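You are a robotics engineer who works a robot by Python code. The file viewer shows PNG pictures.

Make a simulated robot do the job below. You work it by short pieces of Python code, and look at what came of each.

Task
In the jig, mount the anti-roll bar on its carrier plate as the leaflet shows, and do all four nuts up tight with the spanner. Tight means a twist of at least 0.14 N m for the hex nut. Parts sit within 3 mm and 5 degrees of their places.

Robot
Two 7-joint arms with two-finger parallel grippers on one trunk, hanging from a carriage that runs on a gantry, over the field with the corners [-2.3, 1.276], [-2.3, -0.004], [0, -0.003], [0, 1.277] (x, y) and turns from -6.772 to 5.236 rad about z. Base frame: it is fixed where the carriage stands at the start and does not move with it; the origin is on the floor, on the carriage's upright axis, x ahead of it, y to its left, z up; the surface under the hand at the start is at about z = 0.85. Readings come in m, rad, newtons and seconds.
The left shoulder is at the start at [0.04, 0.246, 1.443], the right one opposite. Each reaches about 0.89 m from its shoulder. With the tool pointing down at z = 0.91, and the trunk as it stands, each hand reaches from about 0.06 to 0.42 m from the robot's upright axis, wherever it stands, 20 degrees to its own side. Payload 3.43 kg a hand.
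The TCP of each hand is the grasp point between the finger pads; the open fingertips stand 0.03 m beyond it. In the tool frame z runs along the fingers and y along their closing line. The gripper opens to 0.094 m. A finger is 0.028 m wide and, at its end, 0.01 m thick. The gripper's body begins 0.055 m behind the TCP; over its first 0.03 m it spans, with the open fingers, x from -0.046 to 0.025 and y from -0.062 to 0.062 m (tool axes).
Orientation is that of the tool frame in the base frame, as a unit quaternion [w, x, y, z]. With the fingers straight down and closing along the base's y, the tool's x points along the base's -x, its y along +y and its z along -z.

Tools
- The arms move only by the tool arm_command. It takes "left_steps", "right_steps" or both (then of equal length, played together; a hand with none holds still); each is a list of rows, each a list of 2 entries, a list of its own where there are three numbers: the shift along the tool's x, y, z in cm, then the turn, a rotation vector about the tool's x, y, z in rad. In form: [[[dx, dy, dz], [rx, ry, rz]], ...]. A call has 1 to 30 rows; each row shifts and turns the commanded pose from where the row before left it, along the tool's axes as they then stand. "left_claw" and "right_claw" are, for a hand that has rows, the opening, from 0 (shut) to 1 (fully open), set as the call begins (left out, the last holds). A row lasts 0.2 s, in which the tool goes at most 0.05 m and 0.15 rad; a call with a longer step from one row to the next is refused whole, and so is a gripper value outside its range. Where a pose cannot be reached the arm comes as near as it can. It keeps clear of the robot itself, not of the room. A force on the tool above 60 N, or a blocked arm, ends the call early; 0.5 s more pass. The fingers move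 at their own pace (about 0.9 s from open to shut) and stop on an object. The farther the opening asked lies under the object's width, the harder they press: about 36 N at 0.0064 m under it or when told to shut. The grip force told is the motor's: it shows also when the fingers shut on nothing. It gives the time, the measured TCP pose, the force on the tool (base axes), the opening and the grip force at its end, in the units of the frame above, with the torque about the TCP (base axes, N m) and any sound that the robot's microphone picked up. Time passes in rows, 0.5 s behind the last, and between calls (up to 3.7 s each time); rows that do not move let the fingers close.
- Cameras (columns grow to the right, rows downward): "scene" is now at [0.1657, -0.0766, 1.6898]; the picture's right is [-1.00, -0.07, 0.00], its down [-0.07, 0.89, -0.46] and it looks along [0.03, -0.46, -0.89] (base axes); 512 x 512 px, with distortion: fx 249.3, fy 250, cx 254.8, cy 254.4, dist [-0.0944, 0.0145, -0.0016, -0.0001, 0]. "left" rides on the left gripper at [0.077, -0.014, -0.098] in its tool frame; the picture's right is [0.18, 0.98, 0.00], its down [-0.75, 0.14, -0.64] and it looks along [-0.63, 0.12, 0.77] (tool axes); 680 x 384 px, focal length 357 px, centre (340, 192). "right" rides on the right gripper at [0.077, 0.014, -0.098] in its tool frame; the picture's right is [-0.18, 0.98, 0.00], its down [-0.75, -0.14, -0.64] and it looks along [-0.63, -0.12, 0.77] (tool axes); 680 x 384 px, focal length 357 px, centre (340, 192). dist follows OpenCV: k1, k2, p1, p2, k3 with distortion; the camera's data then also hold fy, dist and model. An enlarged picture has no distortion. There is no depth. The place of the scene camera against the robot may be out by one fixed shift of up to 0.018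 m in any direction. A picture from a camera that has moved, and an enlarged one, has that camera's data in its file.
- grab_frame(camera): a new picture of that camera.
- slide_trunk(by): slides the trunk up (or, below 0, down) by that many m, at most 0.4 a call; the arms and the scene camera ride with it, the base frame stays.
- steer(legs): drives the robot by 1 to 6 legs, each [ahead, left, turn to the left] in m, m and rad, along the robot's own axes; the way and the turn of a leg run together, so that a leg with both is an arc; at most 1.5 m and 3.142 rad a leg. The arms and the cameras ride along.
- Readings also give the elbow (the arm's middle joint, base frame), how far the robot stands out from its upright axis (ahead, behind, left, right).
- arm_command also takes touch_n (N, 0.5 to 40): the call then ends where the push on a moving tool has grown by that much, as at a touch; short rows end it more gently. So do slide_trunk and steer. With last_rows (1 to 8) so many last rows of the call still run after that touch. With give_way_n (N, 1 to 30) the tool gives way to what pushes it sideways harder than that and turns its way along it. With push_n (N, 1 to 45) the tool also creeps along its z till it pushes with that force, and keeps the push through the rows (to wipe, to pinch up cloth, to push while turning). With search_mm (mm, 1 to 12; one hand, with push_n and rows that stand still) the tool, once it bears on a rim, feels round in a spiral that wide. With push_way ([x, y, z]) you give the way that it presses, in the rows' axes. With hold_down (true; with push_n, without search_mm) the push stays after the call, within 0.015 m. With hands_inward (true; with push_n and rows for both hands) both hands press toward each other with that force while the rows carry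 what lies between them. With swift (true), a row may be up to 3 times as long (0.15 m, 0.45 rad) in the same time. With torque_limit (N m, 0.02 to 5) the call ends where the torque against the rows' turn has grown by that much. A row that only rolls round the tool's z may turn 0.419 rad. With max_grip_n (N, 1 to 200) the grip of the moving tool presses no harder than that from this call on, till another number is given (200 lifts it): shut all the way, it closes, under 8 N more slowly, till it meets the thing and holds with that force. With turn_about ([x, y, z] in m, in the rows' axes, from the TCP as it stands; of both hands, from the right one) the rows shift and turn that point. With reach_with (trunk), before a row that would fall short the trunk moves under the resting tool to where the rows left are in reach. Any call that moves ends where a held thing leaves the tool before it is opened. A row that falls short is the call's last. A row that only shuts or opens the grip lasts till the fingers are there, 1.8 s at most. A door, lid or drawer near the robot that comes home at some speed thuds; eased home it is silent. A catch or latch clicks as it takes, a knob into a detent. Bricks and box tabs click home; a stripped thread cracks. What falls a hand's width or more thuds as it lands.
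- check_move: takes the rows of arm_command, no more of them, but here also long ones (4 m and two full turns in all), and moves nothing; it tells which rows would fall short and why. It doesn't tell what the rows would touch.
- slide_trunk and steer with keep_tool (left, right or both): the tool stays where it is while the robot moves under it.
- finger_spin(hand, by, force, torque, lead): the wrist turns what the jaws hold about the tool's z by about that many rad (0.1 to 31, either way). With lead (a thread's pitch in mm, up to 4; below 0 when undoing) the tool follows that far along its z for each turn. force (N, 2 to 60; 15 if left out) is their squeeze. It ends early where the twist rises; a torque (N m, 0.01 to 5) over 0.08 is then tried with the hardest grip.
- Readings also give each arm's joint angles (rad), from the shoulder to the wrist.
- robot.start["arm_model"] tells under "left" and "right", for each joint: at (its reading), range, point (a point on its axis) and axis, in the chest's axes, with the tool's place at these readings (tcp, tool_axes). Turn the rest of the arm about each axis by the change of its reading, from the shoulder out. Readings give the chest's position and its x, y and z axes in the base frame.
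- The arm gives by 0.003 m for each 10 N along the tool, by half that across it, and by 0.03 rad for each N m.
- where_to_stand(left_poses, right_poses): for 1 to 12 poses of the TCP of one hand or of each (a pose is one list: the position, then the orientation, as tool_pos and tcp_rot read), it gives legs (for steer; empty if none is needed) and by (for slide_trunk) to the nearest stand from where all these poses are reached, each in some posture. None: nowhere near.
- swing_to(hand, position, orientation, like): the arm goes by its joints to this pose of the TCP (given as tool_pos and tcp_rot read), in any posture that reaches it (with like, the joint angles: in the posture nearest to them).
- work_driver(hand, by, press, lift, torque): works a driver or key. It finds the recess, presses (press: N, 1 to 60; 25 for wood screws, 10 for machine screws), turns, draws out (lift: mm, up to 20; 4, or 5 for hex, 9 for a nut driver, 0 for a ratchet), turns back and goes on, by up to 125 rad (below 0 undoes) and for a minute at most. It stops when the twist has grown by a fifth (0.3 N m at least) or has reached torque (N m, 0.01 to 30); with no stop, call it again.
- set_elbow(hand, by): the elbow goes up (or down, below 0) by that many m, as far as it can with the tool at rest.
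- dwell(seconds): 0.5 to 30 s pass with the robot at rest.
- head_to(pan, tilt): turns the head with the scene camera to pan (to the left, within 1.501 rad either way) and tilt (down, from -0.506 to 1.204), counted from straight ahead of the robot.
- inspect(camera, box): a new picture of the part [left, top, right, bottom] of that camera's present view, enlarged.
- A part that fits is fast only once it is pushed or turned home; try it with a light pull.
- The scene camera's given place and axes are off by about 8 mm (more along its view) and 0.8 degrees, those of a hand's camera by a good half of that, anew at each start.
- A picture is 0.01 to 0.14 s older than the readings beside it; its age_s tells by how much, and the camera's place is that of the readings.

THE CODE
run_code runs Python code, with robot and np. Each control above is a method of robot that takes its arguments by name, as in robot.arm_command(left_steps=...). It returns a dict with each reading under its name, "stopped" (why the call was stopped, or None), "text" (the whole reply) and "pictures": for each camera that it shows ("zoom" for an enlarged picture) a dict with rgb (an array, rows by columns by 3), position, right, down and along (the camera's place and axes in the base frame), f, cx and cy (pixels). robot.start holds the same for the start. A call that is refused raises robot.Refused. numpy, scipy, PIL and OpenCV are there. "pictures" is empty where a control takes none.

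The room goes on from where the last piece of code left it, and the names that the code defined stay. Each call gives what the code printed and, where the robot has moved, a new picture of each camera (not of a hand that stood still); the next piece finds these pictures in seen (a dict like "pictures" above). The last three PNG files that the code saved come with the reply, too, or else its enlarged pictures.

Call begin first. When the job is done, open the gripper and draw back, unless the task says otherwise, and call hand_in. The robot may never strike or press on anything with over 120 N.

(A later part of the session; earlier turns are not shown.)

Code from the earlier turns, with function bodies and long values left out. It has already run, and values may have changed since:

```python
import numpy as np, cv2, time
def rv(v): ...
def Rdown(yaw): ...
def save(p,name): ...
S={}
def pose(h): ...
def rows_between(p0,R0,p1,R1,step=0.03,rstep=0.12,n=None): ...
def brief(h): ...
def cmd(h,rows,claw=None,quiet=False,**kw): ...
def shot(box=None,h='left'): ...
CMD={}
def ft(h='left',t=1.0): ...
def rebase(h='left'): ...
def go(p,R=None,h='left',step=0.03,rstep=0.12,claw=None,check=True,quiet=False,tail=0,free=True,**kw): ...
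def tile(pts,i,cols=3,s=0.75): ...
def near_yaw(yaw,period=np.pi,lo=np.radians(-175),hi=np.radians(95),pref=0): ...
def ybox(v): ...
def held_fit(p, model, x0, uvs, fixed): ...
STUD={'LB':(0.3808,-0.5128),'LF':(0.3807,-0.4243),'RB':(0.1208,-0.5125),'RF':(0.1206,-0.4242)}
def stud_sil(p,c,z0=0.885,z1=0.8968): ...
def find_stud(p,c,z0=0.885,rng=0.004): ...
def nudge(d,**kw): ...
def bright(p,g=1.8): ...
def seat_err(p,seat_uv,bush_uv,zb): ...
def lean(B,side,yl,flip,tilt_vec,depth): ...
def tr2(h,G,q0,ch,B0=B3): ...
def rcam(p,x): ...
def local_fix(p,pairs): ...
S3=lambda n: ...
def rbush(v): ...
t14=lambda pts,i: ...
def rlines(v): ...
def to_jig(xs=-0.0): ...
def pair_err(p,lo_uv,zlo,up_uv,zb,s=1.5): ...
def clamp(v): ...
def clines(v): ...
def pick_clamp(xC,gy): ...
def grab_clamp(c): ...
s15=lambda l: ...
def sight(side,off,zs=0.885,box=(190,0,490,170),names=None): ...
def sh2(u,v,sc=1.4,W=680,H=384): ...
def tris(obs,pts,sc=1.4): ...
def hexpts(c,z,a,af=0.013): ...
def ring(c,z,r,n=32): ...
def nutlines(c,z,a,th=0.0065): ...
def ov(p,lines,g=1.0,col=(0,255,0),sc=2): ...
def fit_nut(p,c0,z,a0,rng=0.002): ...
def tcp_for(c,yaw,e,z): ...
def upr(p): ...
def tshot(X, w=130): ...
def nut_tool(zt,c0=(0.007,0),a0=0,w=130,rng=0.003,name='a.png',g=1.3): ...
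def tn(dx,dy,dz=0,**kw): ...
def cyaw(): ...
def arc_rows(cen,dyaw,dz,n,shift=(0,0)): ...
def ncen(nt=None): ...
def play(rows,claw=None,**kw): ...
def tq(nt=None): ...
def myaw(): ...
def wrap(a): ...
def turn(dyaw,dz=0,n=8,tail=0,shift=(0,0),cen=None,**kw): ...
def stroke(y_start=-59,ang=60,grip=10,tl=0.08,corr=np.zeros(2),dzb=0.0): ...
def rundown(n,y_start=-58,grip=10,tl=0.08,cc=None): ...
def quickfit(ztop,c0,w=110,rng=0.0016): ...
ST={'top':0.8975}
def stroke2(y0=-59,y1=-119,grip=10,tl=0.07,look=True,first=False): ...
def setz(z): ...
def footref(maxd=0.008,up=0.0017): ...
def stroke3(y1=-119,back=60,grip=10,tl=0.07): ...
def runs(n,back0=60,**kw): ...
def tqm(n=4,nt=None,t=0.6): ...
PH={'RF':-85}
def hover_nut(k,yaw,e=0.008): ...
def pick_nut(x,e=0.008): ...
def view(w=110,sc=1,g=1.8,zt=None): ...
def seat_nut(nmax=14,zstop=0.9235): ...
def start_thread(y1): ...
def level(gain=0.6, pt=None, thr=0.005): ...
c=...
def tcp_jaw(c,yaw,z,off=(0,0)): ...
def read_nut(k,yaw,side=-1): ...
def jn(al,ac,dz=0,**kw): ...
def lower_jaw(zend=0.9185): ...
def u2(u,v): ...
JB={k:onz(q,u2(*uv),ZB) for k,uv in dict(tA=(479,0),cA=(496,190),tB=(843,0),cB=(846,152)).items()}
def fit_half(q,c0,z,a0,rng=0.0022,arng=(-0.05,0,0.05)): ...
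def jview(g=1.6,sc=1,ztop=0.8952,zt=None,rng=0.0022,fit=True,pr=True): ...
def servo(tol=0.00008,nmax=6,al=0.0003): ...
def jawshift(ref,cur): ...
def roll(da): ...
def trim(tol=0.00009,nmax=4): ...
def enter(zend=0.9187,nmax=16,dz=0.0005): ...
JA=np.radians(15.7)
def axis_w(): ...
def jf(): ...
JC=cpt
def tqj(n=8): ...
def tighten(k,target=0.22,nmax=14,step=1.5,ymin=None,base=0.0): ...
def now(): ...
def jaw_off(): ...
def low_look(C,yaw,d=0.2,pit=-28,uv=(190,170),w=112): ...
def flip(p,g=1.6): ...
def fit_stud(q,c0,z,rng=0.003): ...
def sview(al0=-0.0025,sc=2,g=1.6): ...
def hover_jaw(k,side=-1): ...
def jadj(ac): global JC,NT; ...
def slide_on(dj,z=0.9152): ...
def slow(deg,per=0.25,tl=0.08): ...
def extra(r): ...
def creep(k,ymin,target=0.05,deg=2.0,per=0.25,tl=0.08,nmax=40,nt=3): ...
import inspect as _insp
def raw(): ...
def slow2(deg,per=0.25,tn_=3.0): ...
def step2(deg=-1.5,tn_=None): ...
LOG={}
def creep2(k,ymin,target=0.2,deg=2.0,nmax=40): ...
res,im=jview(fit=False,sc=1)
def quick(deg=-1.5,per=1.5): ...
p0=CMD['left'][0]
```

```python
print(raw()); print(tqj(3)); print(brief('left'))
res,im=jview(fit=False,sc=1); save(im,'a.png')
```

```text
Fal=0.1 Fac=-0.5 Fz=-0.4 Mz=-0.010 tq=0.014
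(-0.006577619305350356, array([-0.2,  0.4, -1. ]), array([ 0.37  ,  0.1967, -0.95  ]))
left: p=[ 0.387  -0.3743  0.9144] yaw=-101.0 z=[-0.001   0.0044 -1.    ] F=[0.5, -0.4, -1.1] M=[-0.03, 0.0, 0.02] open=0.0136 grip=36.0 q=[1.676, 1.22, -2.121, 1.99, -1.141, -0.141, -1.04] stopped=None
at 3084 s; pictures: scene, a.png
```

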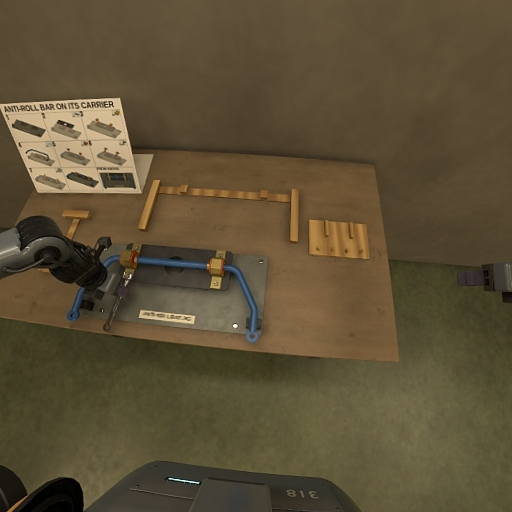

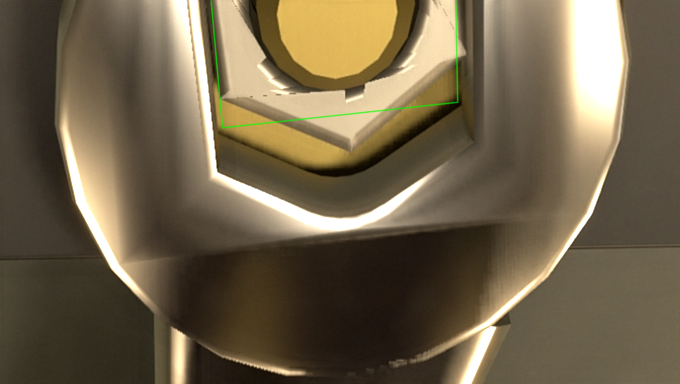

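```python
def jaw_off(d=0.016):
    for i in range(4):
        P0=CMD['left'][0].copy(); r=jn(-d,0,step=0.001,touch_n=6,quiet=True); d-=np.linalg.norm(CMD['left'][0]-P0)
        if not r['stopped'] or d<0.001: break
        ft(t=1.0); print('held back',raw())
    else: raise RuntimeError('jaw stuck')
    tn(0,0,0.02,step=0.003,quiet=True); rebase('left'); tn(0,0,0.05,step=0.01,quiet=True)
jaw_off(0.0145); p0=CMD['left'][0]; go([p0[0],p0[1],1.02],step=0.01,quiet=True); print(brief('left'))
def chk(poses):
    p0,R0=CMD['left']; rows=[]
    for p,y in poses:
        R=Rdown(np.radians(y)); rows+=rows_between(p0,R0,np.array(p,float),R,0.2,0.9); p0,R0=np.array(p,float),R
    c=robot.check_move(left_steps=rows); print(len(rows),c['text'])
c=STUD['LB']
chk([((0.36,-0.45,1.02),-10),(tcp_jaw(c,60,1.02),60),(tcp_jaw(c,122,1.0,(-0.012,-0.034)),122),(tcp_jaw(c,122,0.968,(-0.012,-0.034)),122),(tcp_jaw(c,122,0.915,(0.016,0.004)),122),(tcp_jaw(c,122,0.915),122),(tcp_jaw(c,90,0.915),90),(tcp_jaw(c,58,0.915),58)])
```

```text
left: p=[ 0.3853 -0.3603  1.02  ] yaw=-101.0 z=[-0.0013  0.0015 -1.    ] F=[0.5, -0.2, 0.2] M=[0.0, 0.01, 0.0] open=0.0136 grip=36.0 q=[1.861, 1.332, -1.962, 2.161, -1.443, -0.002, -0.955] stopped=None
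11 every row is in reach
at 3091 s; pictures: scene, left
```

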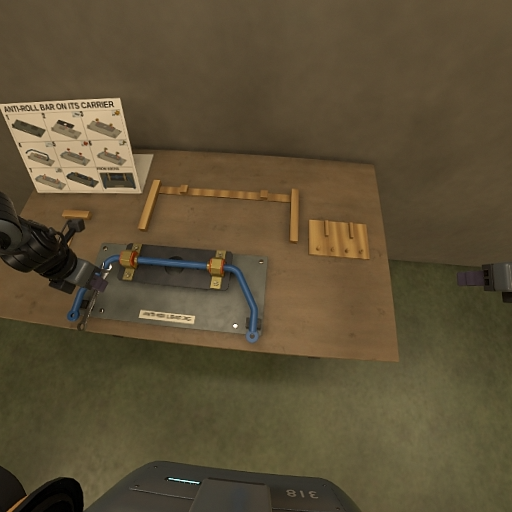

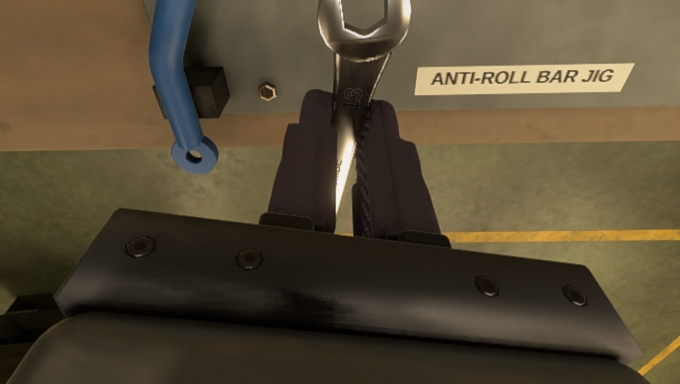

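```python
c=STUD['LB']
go((0.36,-0.45,1.02),Rdown(np.radians(-10)),step=0.02,rstep=0.07,quiet=True)
go(tcp_jaw(c,60,1.02),Rdown(np.radians(60)),step=0.02,rstep=0.07,quiet=True)
go(tcp_jaw(c,122,1.02,(-0.012,-0.034)),Rdown(np.radians(122)),step=0.02,rstep=0.07)
print(S['left_elbow'])
PH['LB']=138.0
dj=hover_jaw('LB',side=-1); print(dj,brief('left'))
```

```text
left: p=[ 0.3739 -0.5615  1.0215] yaw=121.8 z=[-0.0037 -0.0025 -1.    ] F=[0.2, -0.1, -0.8] M=[-0.01, 0.0, 0.0] open=0.0137 grip=36.3 q=[1.77, 0.791, -1.976, 1.344, -1.342, 0.197, 2.67] stopped=None dev mm=[ 0.3 -0.3  1.1] mrad=[-2.  3. -2.]
[0.4653, -0.2942, 1.3423]
left: p=[ 0.3737 -0.5621  0.969 ] yaw=122.3 z=[-0.0037 -0.0025 -1.    ] F=[-0.6, -0.3, 0.3] M=[0.05, 0.02, -0.02] open=0.0137 grip=35.9 q=[1.665, 0.775, -1.977, 1.3, -1.257, 0.155, 2.667] stopped=None dev mm=[-0.1 -0.8  0.8] mrad=[-2.  3. -1.]
LB [ 0.3803 -0.512 ] 146.6 1.58
left: p=[ 0.4136 -0.5464  0.9284] yaw=131.1 z=[ 0.  0. -1.] F=[0.0, -0.2, -1.2] M=[0.02, 0.01, 0.01] open=0.0137 grip=36.2 q=[1.588, 0.836, -1.99, 1.269, -1.183, 0.129, 2.742] stopped=None dev mm=[0.8 0.6 0.3] mrad=[-0.  0.  2.]
stud vs jaw: along -3.70 across 0.34 score 0.33
(np.float64(-0.0037033646830330965), np.float64(0.0003382505574698318)) left: p=[ 0.4135 -0.5463  0.9286] yaw=131.1 z=[ 0.  0. -1.] F=[0.3, -0.2, -1.1] M=[0.05, 0.01, 0.05] open=0.0137 grip=35.8 q=[1.588, 0.836, -1.99, 1.271, -1.183, 0.129, 2.742] stopped=None
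at 3110 s; pictures: scene, left, a.png, b.png
```

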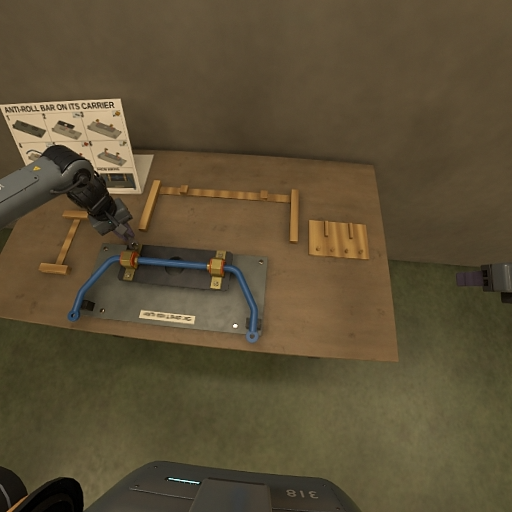

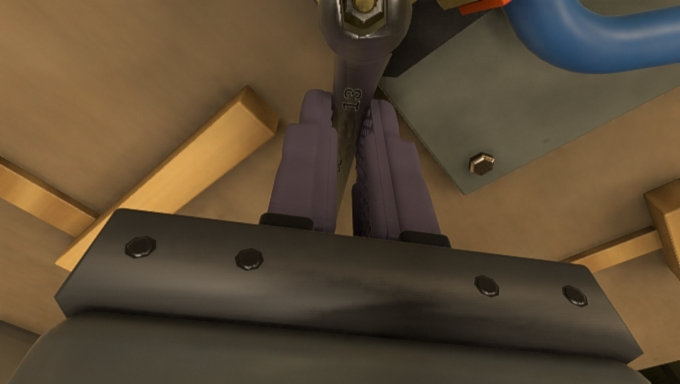

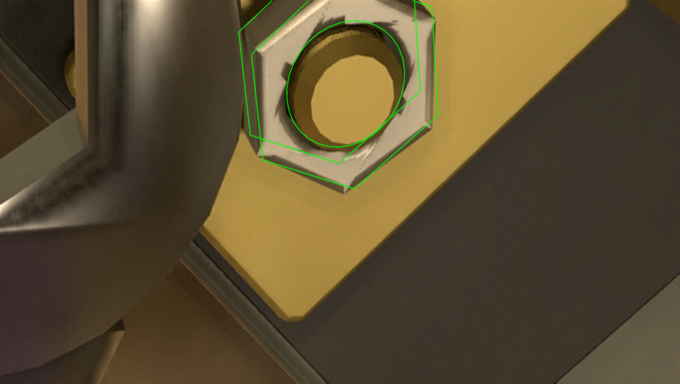

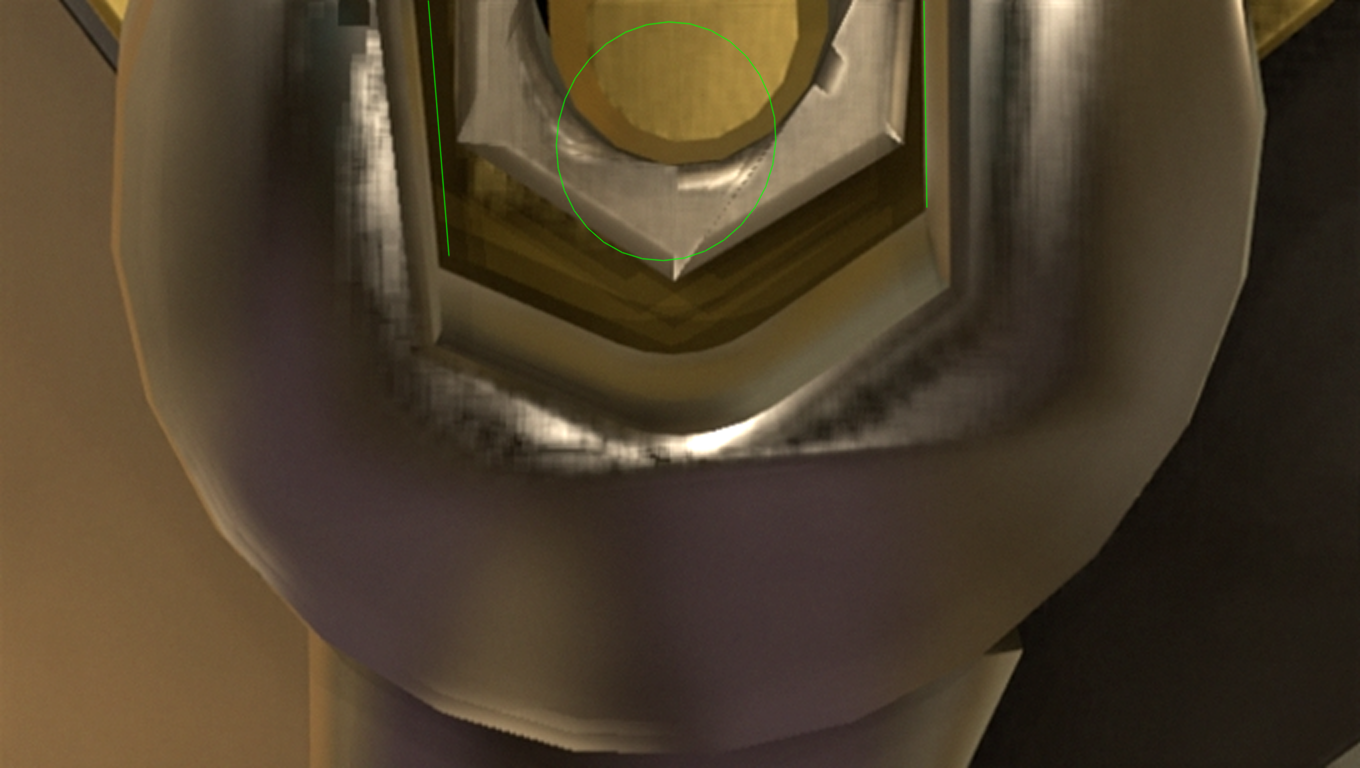

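```python
PH['LB']=139.0
off=0.0025*np.array([-np.cos(JA),-np.sin(JA)])
go(tcp_jaw(STUD['LB'],123.3,0.928,off),Rdown(np.radians(123.3)),step=0.004,rstep=0.03,tail=1); ft(t=0.5)
dj,im=sview(al0=-0.0012); save(im,'b.png')
```

```text
left: p=[ 0.4074 -0.5506  0.9302] yaw=123.2 z=[-0.0011 -0.0062 -1.    ] F=[-1.0, 1.3, -2.5] M=[-0.01, 0.03, -0.02] open=0.0137 grip=36.0 q=[1.593, 0.82, -2.004, 1.264, -1.171, 0.136, 2.616] stopped=None dev mm=[-0.3  0.4  1.9] mrad=[-6.  1. -2.]
stud vs jaw: along -3.86 across -1.85 score 0.31
at 3112 s; pictures: scene, left, b.png
```

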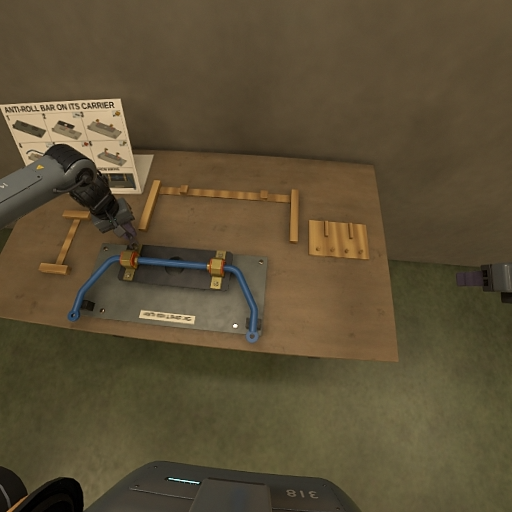

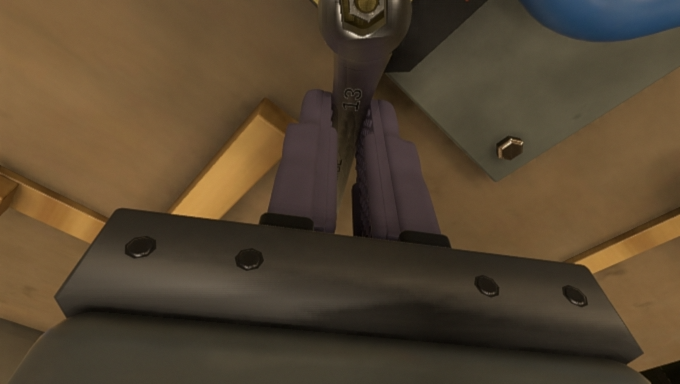

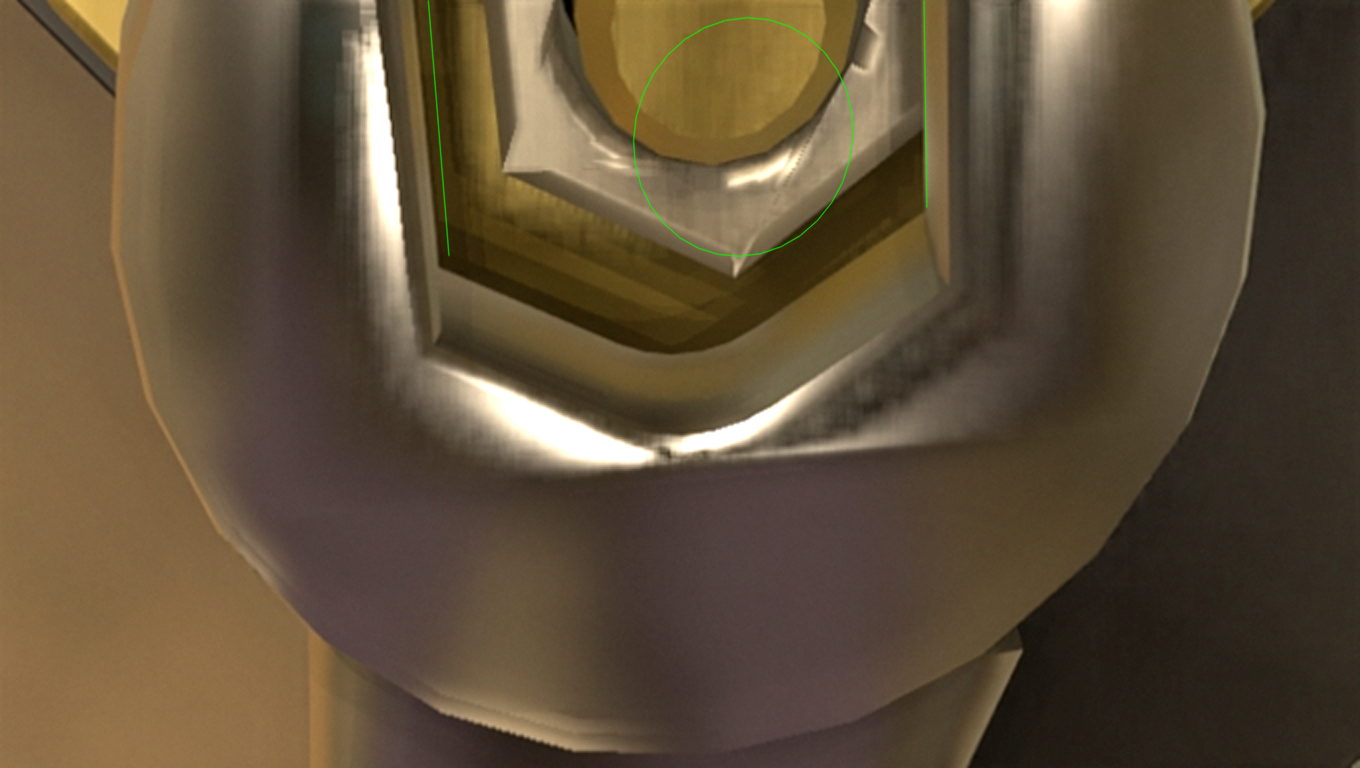

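```python
turn(np.radians(1.3),n=2,cen=ncen(JC)); jn(-0.0005,-0.0011,quiet=True); ft(t=0.5)
def sview2(al=-0.0013,ac=0.0,sc=2,g=1.6):
    q=upr(shot([308,0,420,63])); ST['jq']=q; z=0.8985-CMD['left'][0][2]; u=np.array([np.cos(JA),np.sin(JA)]); n=np.array([-u[1],u[0]])
    c,s_=fit_stud(q,JC+u*al+n*ac,z,rng=0.00125); d=c-JC; print('stud vs jaw: along %.2f across %.2f score %.2f'%(d@u*1000,d@n*1000,s_))
    L=[ring(c,z,0.0031)]+[np.array([[*(JC+n*s*0.00663+u*a),-0.0255] for a in (-0.005,0.003)]) for s in (-1,1)]
    return (d@u,d@n),ov(q,L,g,sc=sc)
dj,im=sview2(-0.0004); save(im,'b.png'); print(brief('left'))
```

```text
stud vs jaw: along -1.28 across -0.14 score 0.26
left: p=[ 0.4091 -0.5496  0.9299] yaw=124.6 z=[-0.0036 -0.0026 -1.    ] F=[-0.2, -0.5, -0.1] M=[-0.02, 0.01, -0.02] open=0.0137 grip=36.1 q=[1.592, 0.827, -1.998, 1.267, -1.175, 0.134, 2.634] stopped=None
at 3114 s; pictures: scene, b.png
```

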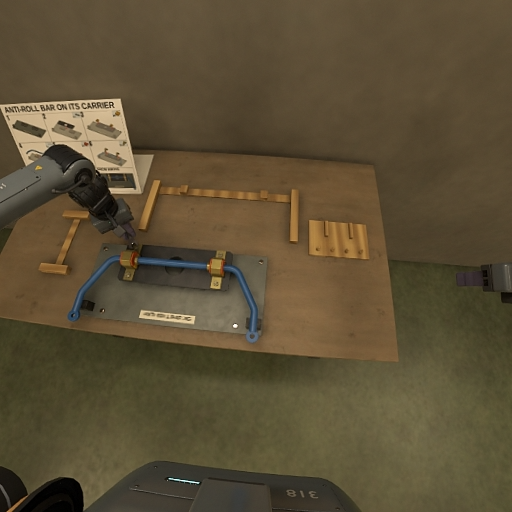

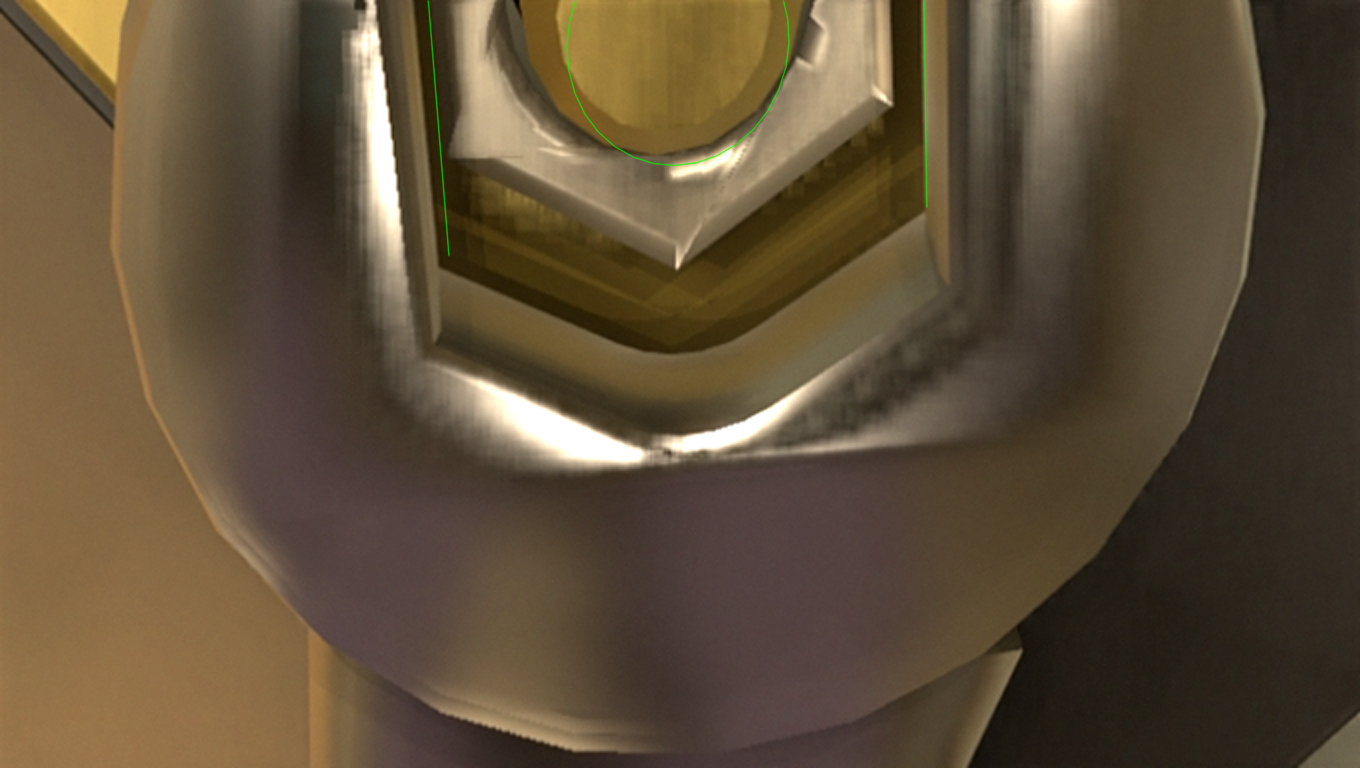

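```python
ok=slide_on((-0.0008,0.0001),z=0.9138); print(ok,brief('left'))
res,im=jview(fit=False,sc=1); save(im,'a.png')
```

```text
advanced 8.5 mm [ 0.5 -0.8 -0.6] stop
advanced 11.3 mm [-0.2 -2.8 -1.7] stop
advanced 15.2 mm [-0.9 -1.  -2.4] stop
True left: p=[ 0.4098 -0.5514  0.9139] yaw=124.2 z=[ 0.0008 -0.0027 -1.    ] F=[1.4, 0.2, -2.4] M=[-0.06, -0.05, -0.08] open=0.0139 grip=35.3 q=[1.562, 0.808, -2.009, 1.237, -1.145, 0.133, 2.627] stopped=None
at 3135 s; pictures: scene, left, a.png
```

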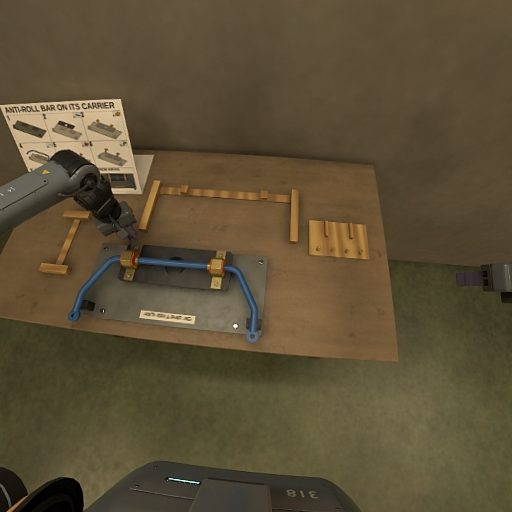

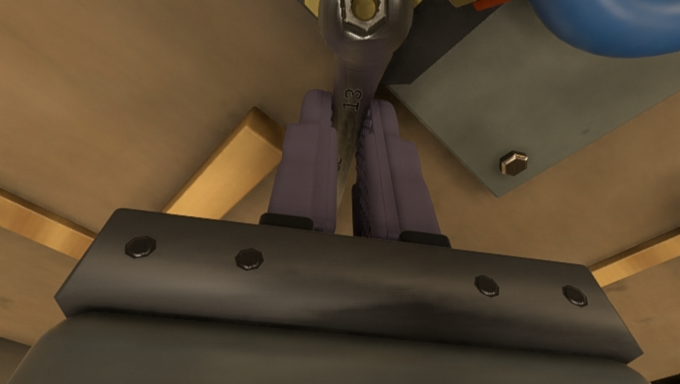

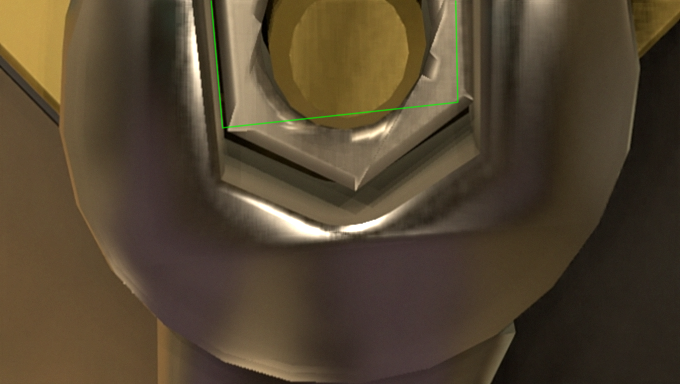

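```python
def creep3(k,ymin,target=0.215,deg=2.0,per=1.0,nmax=40):
    L=LOG.setdefault(k,[]); cur=[]
    for i in range(nmax):
        if np.degrees(cyaw())-deg<ymin: print('range end'); return 'range'
        r=slow2(-deg,per,None); a=raw(); v=tq(JC)
        ft(t=0.5); b=raw(); F=np.array(S['left_mean force'])
        L.append((np.degrees(myaw()),v)); cur.append(v)
        print('yaw %.1f z %.4f'%(np.degrees(myaw()),pose('left')[0][2]),'|',a,'|',b,'STOP' if r['stopped'] else '')
        if r['stopped'] or np.linalg.norm(F)>8: return 'force'
        if v>0.32 or (len(cur)>=3 and np.mean(cur[-3:])>=target and min(cur[-2:])>0.17): return 'twist'
        u,n_=axis_w(); fa=F@n_
        if abs(fa)>1.8: nudge(n_*np.clip(fa*0.00007,-0.0003,0.0003),quiet=True)
    return 'n'
print(creep3('LB',58,nmax=13))
res,im=jview(fit=False,sc=1); save(im,'a.png')
```

```text
yaw 122.5 z 0.9155 | Fal=-1.9 Fac=-1.7 Fz=-1.5 Mz=-0.080 tq=0.020 | Fal=-1.6 Fac=-3.2 Fz=-2.0 Mz=-0.120 tq=0.050 
yaw 120.5 z 0.9152 | Fal=-0.6 Fac=-2.6 Fz=-1.3 Mz=-0.100 tq=0.031 | Fal=0.7 Fac=-2.3 Fz=-1.5 Mz=-0.080 tq=0.022 
yaw 118.6 z 0.9150 | Fal=-1.0 Fac=-3.0 Fz=-0.6 Mz=-0.100 tq=0.054 | Fal=-0.7 Fac=-2.3 Fz=-0.7 Mz=-0.130 tq=-0.009 
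yaw 116.4 z 0.9145 | Fal=-0.4 Fac=-1.2 Fz=-1.1 Mz=-0.120 tq=-0.056 | Fal=-0.7 Fac=-2.2 Fz=-1.6 Mz=-0.110 tq=0.002 
yaw 114.7 z 0.9147 | Fal=0.3 Fac=-1.7 Fz=0.4 Mz=0.000 tq=0.077 | Fal=-0.6 Fac=-1.6 Fz=-0.7 Mz=-0.040 tq=0.044 
yaw 112.6 z 0.9137 | Fal=-1.0 Fac=-1.9 Fz=-0.7 Mz=-0.020 tq=0.082 | Fal=-0.8 Fac=-1.2 Fz=0.0 Mz=0.000 tq=0.064 
yaw 110.5 z 0.9132 | Fal=0.6 Fac=-0.5 Fz=-0.4 Mz=-0.030 tq=-0.014 | Fal=0.2 Fac=-0.8 Fz=-0.8 Mz=-0.030 tq=0.004 
yaw 108.6 z 0.9147 | Fal=1.9 Fac=-0.4 Fz=0.0 Mz=0.010 tq=0.010 | Fal=-0.2 Fac=-1.3 Fz=0.0 Mz=-0.060 tq=0.006 
yaw 106.7 z 0.9140 | Fal=1.6 Fac=-1.4 Fz=-0.4 Mz=-0.040 tq=0.008 | Fal=0.8 Fac=-1.7 Fz=-0.8 Mz=-0.080 tq=-0.008 
yaw 104.7 z 0.9141 | Fal=-1.4 Fac=-1.4 Fz=-1.8 Mz=0.020 tq=0.102 | Fal=0.5 Fac=0.1 Fz=-1.0 Mz=-0.010 tq=-0.023 
yaw 102.8 z 0.9147 | Fal=-1.6 Fac=-1.0 Fz=-0.2 Mz=0.180 tq=0.244 | Fal=0.3 Fac=-0.6 Fz=0.0 Mz=0.540 tq=0.565 
yaw 101.9 z 0.9147 | Fal=0.2 Fac=-2.1 Fz=0.6 Mz=0.810 tq=0.909 | Fal=-1.4 Fac=-2.6 Fz=0.1 Mz=0.780 tq=0.918 
twist
at 3151 s; pictures: scene, left, a.png
```

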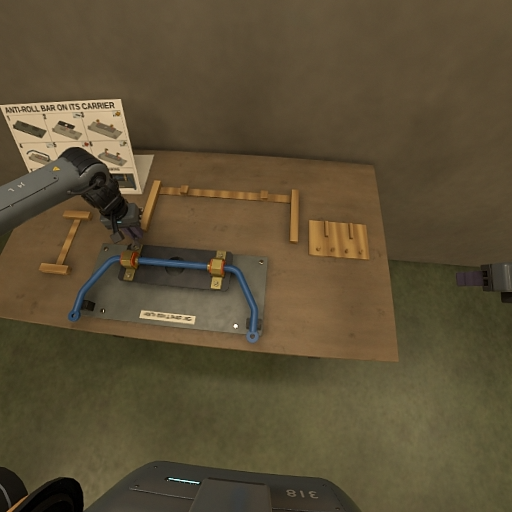

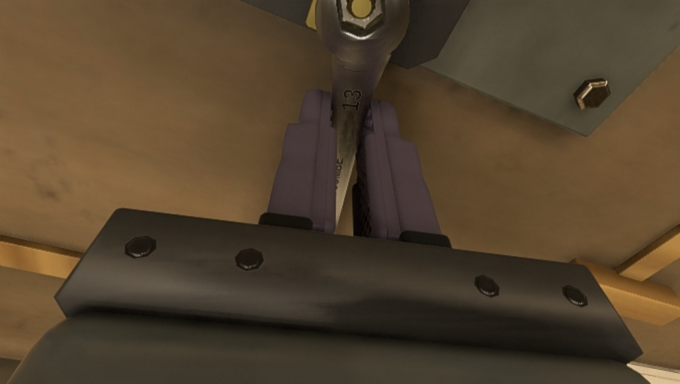

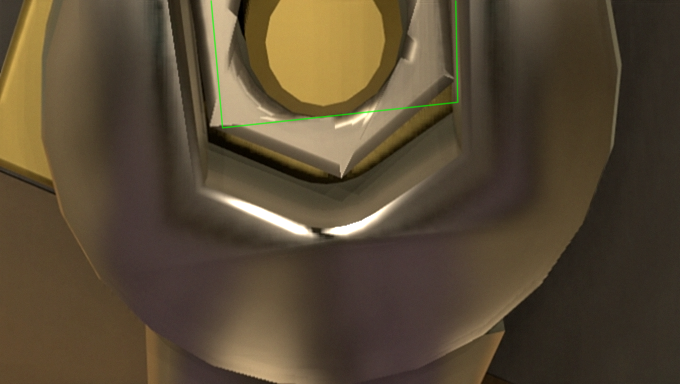

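```python
print(tqj(2)); print(brief('left'))
r=robot.inspect(camera='scene',box=[100,180,185,265]); Image=__import__('PIL.Image').Image
im=r['pictures']['zoom']['rgb']; from PIL import Image as _I
_I.fromarray(im).resize((1024,1024),_I.BICUBIC).save('a.png')
for i in range(2):
    slow2(+0.9,0.3,None); print(np.degrees(cyaw()),np.degrees(myaw()),raw(),tqj(2))
```

```text
(0.915917737355026, array([-1. , -2.7, -0.3]), array([ 2.875,  0.285, -0.31 ]))
left: p=[ 0.3938 -0.5583  0.9146] yaw=101.6 z=[ 0.0059 -0.0022 -1.    ] F=[3.6, 0.4, -0.4] M=[-0.01, -0.23, 0.83] open=0.014 grip=36.2 q=[1.583, 0.757, -2.053, 1.223, -1.126, 0.159, 2.274] stopped=None
101.48805189899187 102.017588291768 Fal=-0.1 Fac=-2.4 Fz=-0.6 Mz=0.380 tq=0.497 (0.5836656422743056, array([-1.1, -2.4, -0.4]), array([ 2.655,  0.165, -0.39 ]))
102.38805189899186 102.66227472111602 Fal=-1.0 Fac=-1.9 Fz=-0.4 Mz=0.250 tq=0.350 (0.431963898814653, array([-0.9, -2.3, -0.3]), array([ 2.49 ,  0.285, -0.345]))
at 3155 s; pictures: scene, a.png
```

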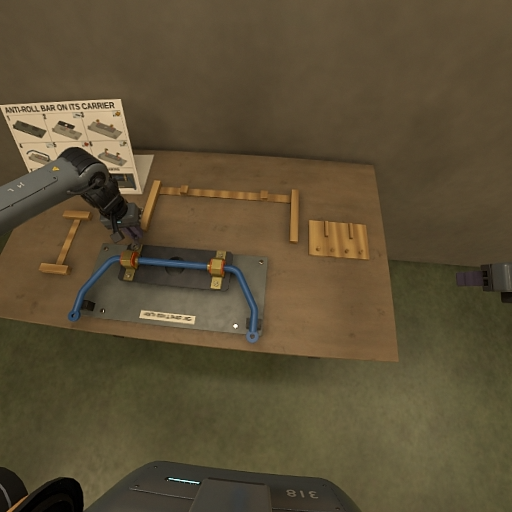

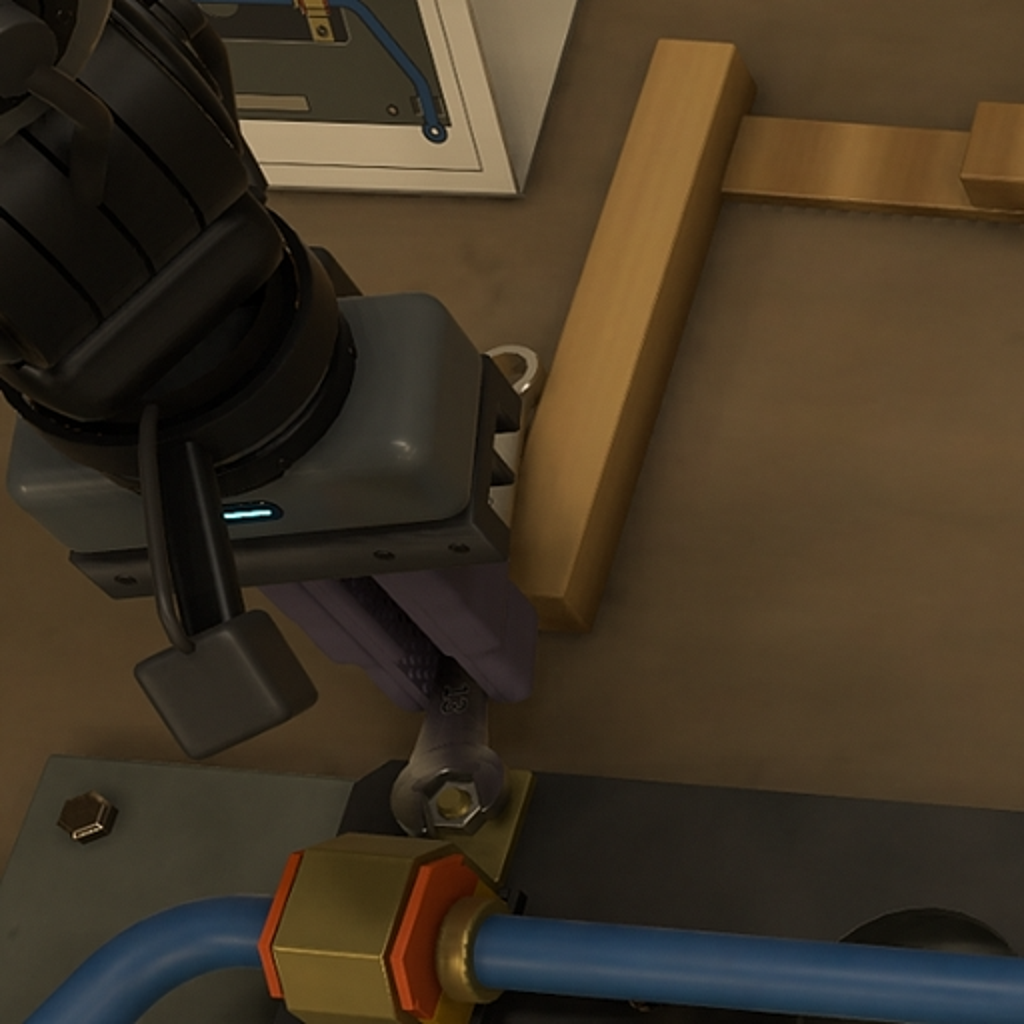

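```python
for i in range(3):
    slow2(+0.9,0.3,None); print(np.degrees(cyaw()),np.degrees(myaw()),raw(),tqj(2))
slow2(+3,0.3,None); print(np.degrees(cyaw()),np.degrees(myaw()),raw(),tqj(2))
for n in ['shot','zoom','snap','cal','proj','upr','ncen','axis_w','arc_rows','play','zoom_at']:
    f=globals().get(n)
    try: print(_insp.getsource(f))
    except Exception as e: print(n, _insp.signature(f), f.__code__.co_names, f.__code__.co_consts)
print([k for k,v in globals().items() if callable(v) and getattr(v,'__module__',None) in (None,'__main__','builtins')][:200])
```

```text
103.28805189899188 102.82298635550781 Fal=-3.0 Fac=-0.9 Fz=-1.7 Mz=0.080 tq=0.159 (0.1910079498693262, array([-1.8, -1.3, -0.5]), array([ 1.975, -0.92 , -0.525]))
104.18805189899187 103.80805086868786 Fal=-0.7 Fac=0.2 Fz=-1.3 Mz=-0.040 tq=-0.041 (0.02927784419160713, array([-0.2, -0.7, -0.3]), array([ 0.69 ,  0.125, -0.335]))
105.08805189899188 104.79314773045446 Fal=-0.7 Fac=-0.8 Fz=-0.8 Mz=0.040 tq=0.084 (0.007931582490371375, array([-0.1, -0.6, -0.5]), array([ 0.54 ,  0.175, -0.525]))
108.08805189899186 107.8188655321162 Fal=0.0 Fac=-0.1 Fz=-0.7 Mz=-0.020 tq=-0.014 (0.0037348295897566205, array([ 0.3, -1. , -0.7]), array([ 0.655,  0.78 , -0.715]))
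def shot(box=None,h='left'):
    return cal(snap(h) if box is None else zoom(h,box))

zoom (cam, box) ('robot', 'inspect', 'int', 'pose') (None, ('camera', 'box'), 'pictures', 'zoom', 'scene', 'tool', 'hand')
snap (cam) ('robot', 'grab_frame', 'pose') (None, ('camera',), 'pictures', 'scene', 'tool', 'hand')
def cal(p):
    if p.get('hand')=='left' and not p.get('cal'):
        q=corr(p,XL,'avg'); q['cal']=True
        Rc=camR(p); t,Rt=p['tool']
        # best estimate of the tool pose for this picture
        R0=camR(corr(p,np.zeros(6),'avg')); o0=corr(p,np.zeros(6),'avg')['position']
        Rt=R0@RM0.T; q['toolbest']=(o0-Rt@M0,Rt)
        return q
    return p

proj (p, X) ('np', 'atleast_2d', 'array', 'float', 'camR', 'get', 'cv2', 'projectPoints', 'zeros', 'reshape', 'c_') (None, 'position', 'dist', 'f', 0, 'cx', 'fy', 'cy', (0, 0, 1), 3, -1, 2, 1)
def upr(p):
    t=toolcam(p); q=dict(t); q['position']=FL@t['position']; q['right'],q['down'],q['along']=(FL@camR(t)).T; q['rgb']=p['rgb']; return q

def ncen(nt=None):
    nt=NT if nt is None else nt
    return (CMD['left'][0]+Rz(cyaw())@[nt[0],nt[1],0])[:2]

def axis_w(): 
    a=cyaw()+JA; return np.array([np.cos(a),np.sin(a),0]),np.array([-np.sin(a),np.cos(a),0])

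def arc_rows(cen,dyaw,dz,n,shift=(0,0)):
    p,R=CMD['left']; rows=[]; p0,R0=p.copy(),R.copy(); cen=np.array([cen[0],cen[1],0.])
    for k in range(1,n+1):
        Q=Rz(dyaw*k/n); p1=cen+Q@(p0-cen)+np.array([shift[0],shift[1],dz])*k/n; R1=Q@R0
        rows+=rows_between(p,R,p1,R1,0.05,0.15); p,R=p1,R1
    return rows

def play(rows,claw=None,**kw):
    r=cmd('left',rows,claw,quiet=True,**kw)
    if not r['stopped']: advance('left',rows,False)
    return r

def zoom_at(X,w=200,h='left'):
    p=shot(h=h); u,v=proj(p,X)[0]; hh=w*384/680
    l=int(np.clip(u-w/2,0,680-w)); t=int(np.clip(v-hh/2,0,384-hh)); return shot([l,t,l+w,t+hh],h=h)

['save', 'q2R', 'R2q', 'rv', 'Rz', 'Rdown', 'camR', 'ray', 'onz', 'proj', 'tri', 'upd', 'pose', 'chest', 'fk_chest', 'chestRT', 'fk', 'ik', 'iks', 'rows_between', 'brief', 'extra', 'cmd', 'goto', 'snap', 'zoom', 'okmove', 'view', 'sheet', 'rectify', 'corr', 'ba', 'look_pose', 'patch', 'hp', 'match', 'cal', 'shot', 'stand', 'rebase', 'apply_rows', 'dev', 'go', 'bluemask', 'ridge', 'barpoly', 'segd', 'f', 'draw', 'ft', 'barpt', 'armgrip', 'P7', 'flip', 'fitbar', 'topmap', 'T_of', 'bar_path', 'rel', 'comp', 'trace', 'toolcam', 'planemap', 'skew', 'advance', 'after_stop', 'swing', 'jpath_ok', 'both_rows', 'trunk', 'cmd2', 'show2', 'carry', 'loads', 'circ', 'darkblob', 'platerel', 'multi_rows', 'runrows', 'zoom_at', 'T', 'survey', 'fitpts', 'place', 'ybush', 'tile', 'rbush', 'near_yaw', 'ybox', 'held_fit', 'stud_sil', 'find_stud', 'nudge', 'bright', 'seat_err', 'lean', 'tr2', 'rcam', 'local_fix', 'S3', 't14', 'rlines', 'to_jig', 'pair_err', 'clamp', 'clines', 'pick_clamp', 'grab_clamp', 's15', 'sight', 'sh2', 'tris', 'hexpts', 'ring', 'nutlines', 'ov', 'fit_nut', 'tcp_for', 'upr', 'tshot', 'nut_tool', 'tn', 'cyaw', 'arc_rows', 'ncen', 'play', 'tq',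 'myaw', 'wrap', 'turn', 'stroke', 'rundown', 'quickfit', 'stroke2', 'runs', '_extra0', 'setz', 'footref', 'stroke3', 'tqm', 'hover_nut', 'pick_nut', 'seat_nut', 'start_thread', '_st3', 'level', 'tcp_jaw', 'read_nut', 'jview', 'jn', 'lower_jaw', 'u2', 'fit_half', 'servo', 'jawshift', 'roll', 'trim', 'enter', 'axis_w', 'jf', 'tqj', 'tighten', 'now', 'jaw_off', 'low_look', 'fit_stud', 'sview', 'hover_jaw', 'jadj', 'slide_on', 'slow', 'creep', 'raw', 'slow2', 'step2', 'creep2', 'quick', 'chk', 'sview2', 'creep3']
at 3164 s; pictures: scene, left
```

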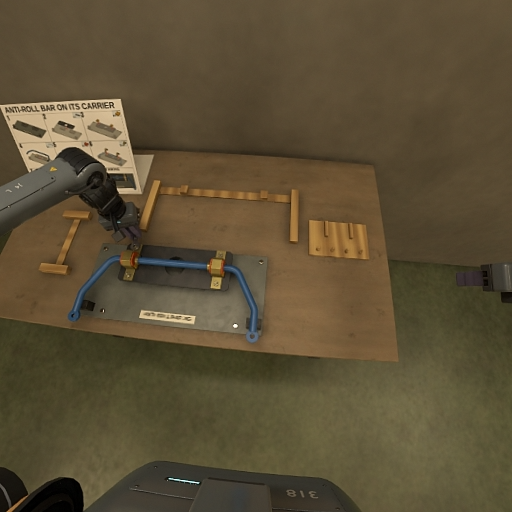

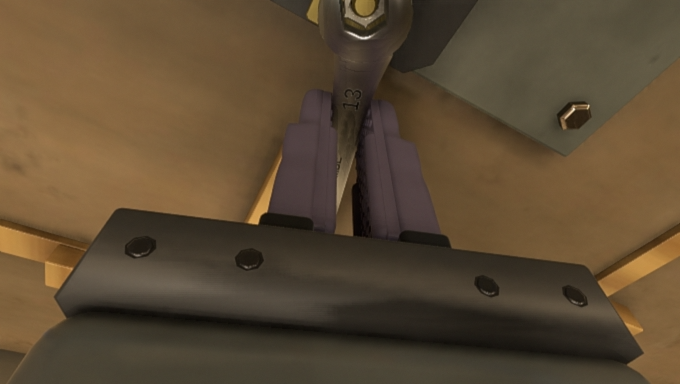

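```python
def JP(): return np.array([JC[0],-JC[1],0.020])
def jawpt(): p,R=CMD['left']; return p+R@JP()
def pitch(deg,n=10):
    p0,R0=CMD['left']; c=jawpt(); R1=R0@rv([0,np.radians(deg),0])
    r=cmd('left',[[[0,0,0],[0,float(np.radians(deg)/n),0]]]*n,quiet=True,turn_about=[float(v) for v in JP()],touch_n=7)
    if r['stopped']:
        Rm=pose('left')[1]; w=R0.T@Rm; a=np.arctan2(w[0,2],w[0,0]); R1=R0@rv([0,a,0]); print('stopped at',np.degrees(a))
    CMD['left']=(c-R1@JP(),R1); return r
def tq3():
    F=np.array(S['left_ft_force']); M=np.array(S['left_moment']); d=-(CMD['left'][1]@JP()); return M[2]+d[0]*F[1]-d[1]*F[0]
def raw():
    F=np.array(S['left_ft_force']); M=np.array(S['left_moment']); u,n_=axis_w()
    return 'Fal=%.1f Fac=%.1f Fz=%.1f Mz=%.3f tq=%.3f'%(F@u,F@n_,F[2],M[2],tq3())
for i in range(2):
    pitch(-2.5,6); ft(t=0.5); print(brief('left'),raw())
res,im=jview(fit=False,sc=1); save(im,'b.png')
r=robot.inspect(camera='scene',box=[100,180,185,265]); _I.fromarray(r['pictures']['zoom']['rgb']).resize((1024,1024),_I.BICUBIC).save('a.png')
```

```text
left: p=[ 0.3968 -0.5567  0.9164] yaw=108.1 z=[ 0.0111 -0.0426 -0.999 ] F=[0.7, -0.5, -0.7] M=[0.02, 0.0, -0.02] open=0.0136 grip=35.9 q=[1.576, 0.806, -2.019, 1.281, -1.112, 0.098, 2.388] stopped=None Fal=-0.8 Fac=-0.3 Fz=-0.7 Mz=-0.020 tq=0.003
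stopped at -2.347111501322231
left: p=[ 0.3967 -0.5563  0.919 ] yaw=108.1 z=[ 0.0314 -0.0894 -0.9955] F=[0.0, -0.4, -0.2] M=[-0.01, -0.01, -0.03] open=0.0136 grip=35.9 q=[1.616, 0.831, -2.068, 1.358, -1.063, 0.052, 2.436] stopped=None Fal=-0.3 Fac=0.2 Fz=-0.2 Mz=-0.030 tq=-0.037
at 3169 s; pictures: scene, left, b.png, a.png
```

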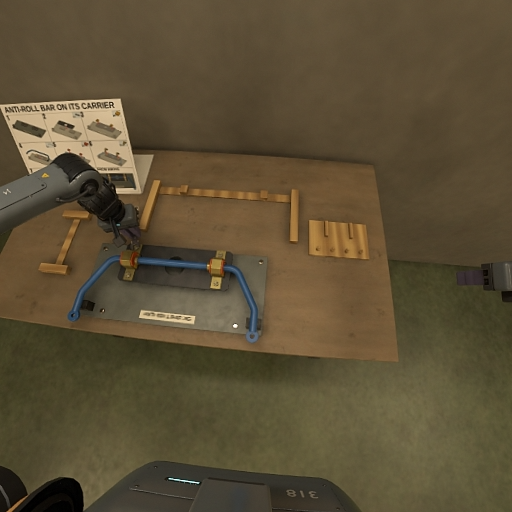

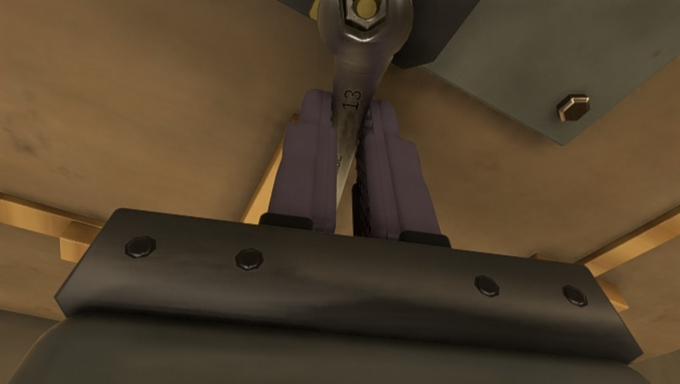

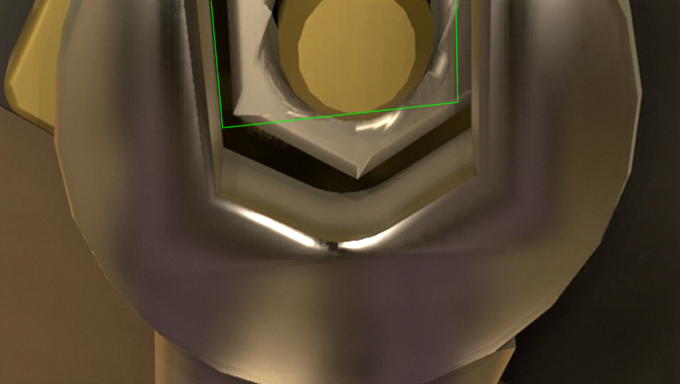

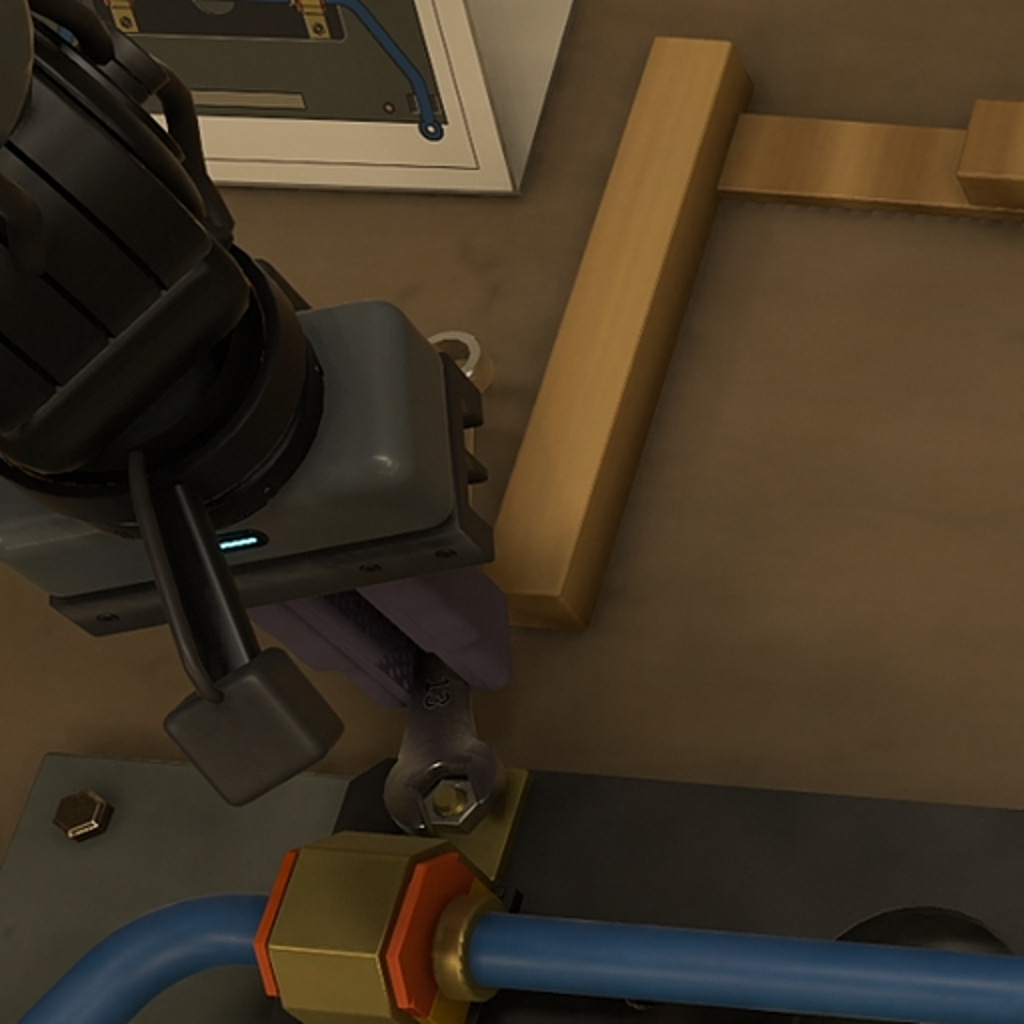

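```python
r=jn(-0.016,0,0.002,step=0.001,touch_n=5,quiet=True); print(r['stopped'],raw())
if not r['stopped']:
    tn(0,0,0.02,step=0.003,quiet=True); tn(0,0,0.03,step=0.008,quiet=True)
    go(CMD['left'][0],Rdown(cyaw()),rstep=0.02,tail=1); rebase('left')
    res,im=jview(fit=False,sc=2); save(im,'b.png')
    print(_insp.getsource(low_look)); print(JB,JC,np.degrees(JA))
```

```text
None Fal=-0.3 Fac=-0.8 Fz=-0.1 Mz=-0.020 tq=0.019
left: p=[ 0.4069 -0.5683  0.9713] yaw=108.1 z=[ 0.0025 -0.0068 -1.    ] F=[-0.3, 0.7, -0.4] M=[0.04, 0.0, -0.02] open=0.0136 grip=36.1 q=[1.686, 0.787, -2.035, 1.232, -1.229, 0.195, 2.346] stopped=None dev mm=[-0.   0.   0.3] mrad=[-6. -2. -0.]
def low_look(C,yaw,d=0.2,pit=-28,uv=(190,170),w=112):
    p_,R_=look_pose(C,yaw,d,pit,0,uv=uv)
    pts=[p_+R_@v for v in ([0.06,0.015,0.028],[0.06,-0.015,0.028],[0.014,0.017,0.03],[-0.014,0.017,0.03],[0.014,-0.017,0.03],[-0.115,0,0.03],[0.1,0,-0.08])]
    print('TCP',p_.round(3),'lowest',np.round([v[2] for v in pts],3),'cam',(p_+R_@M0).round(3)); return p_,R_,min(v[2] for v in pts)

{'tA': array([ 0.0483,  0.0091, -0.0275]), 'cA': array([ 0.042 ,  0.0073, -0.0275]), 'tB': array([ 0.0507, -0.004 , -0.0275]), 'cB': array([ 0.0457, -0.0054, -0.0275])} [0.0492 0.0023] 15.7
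at 3177 s; pictures: scene, left, b.png
```

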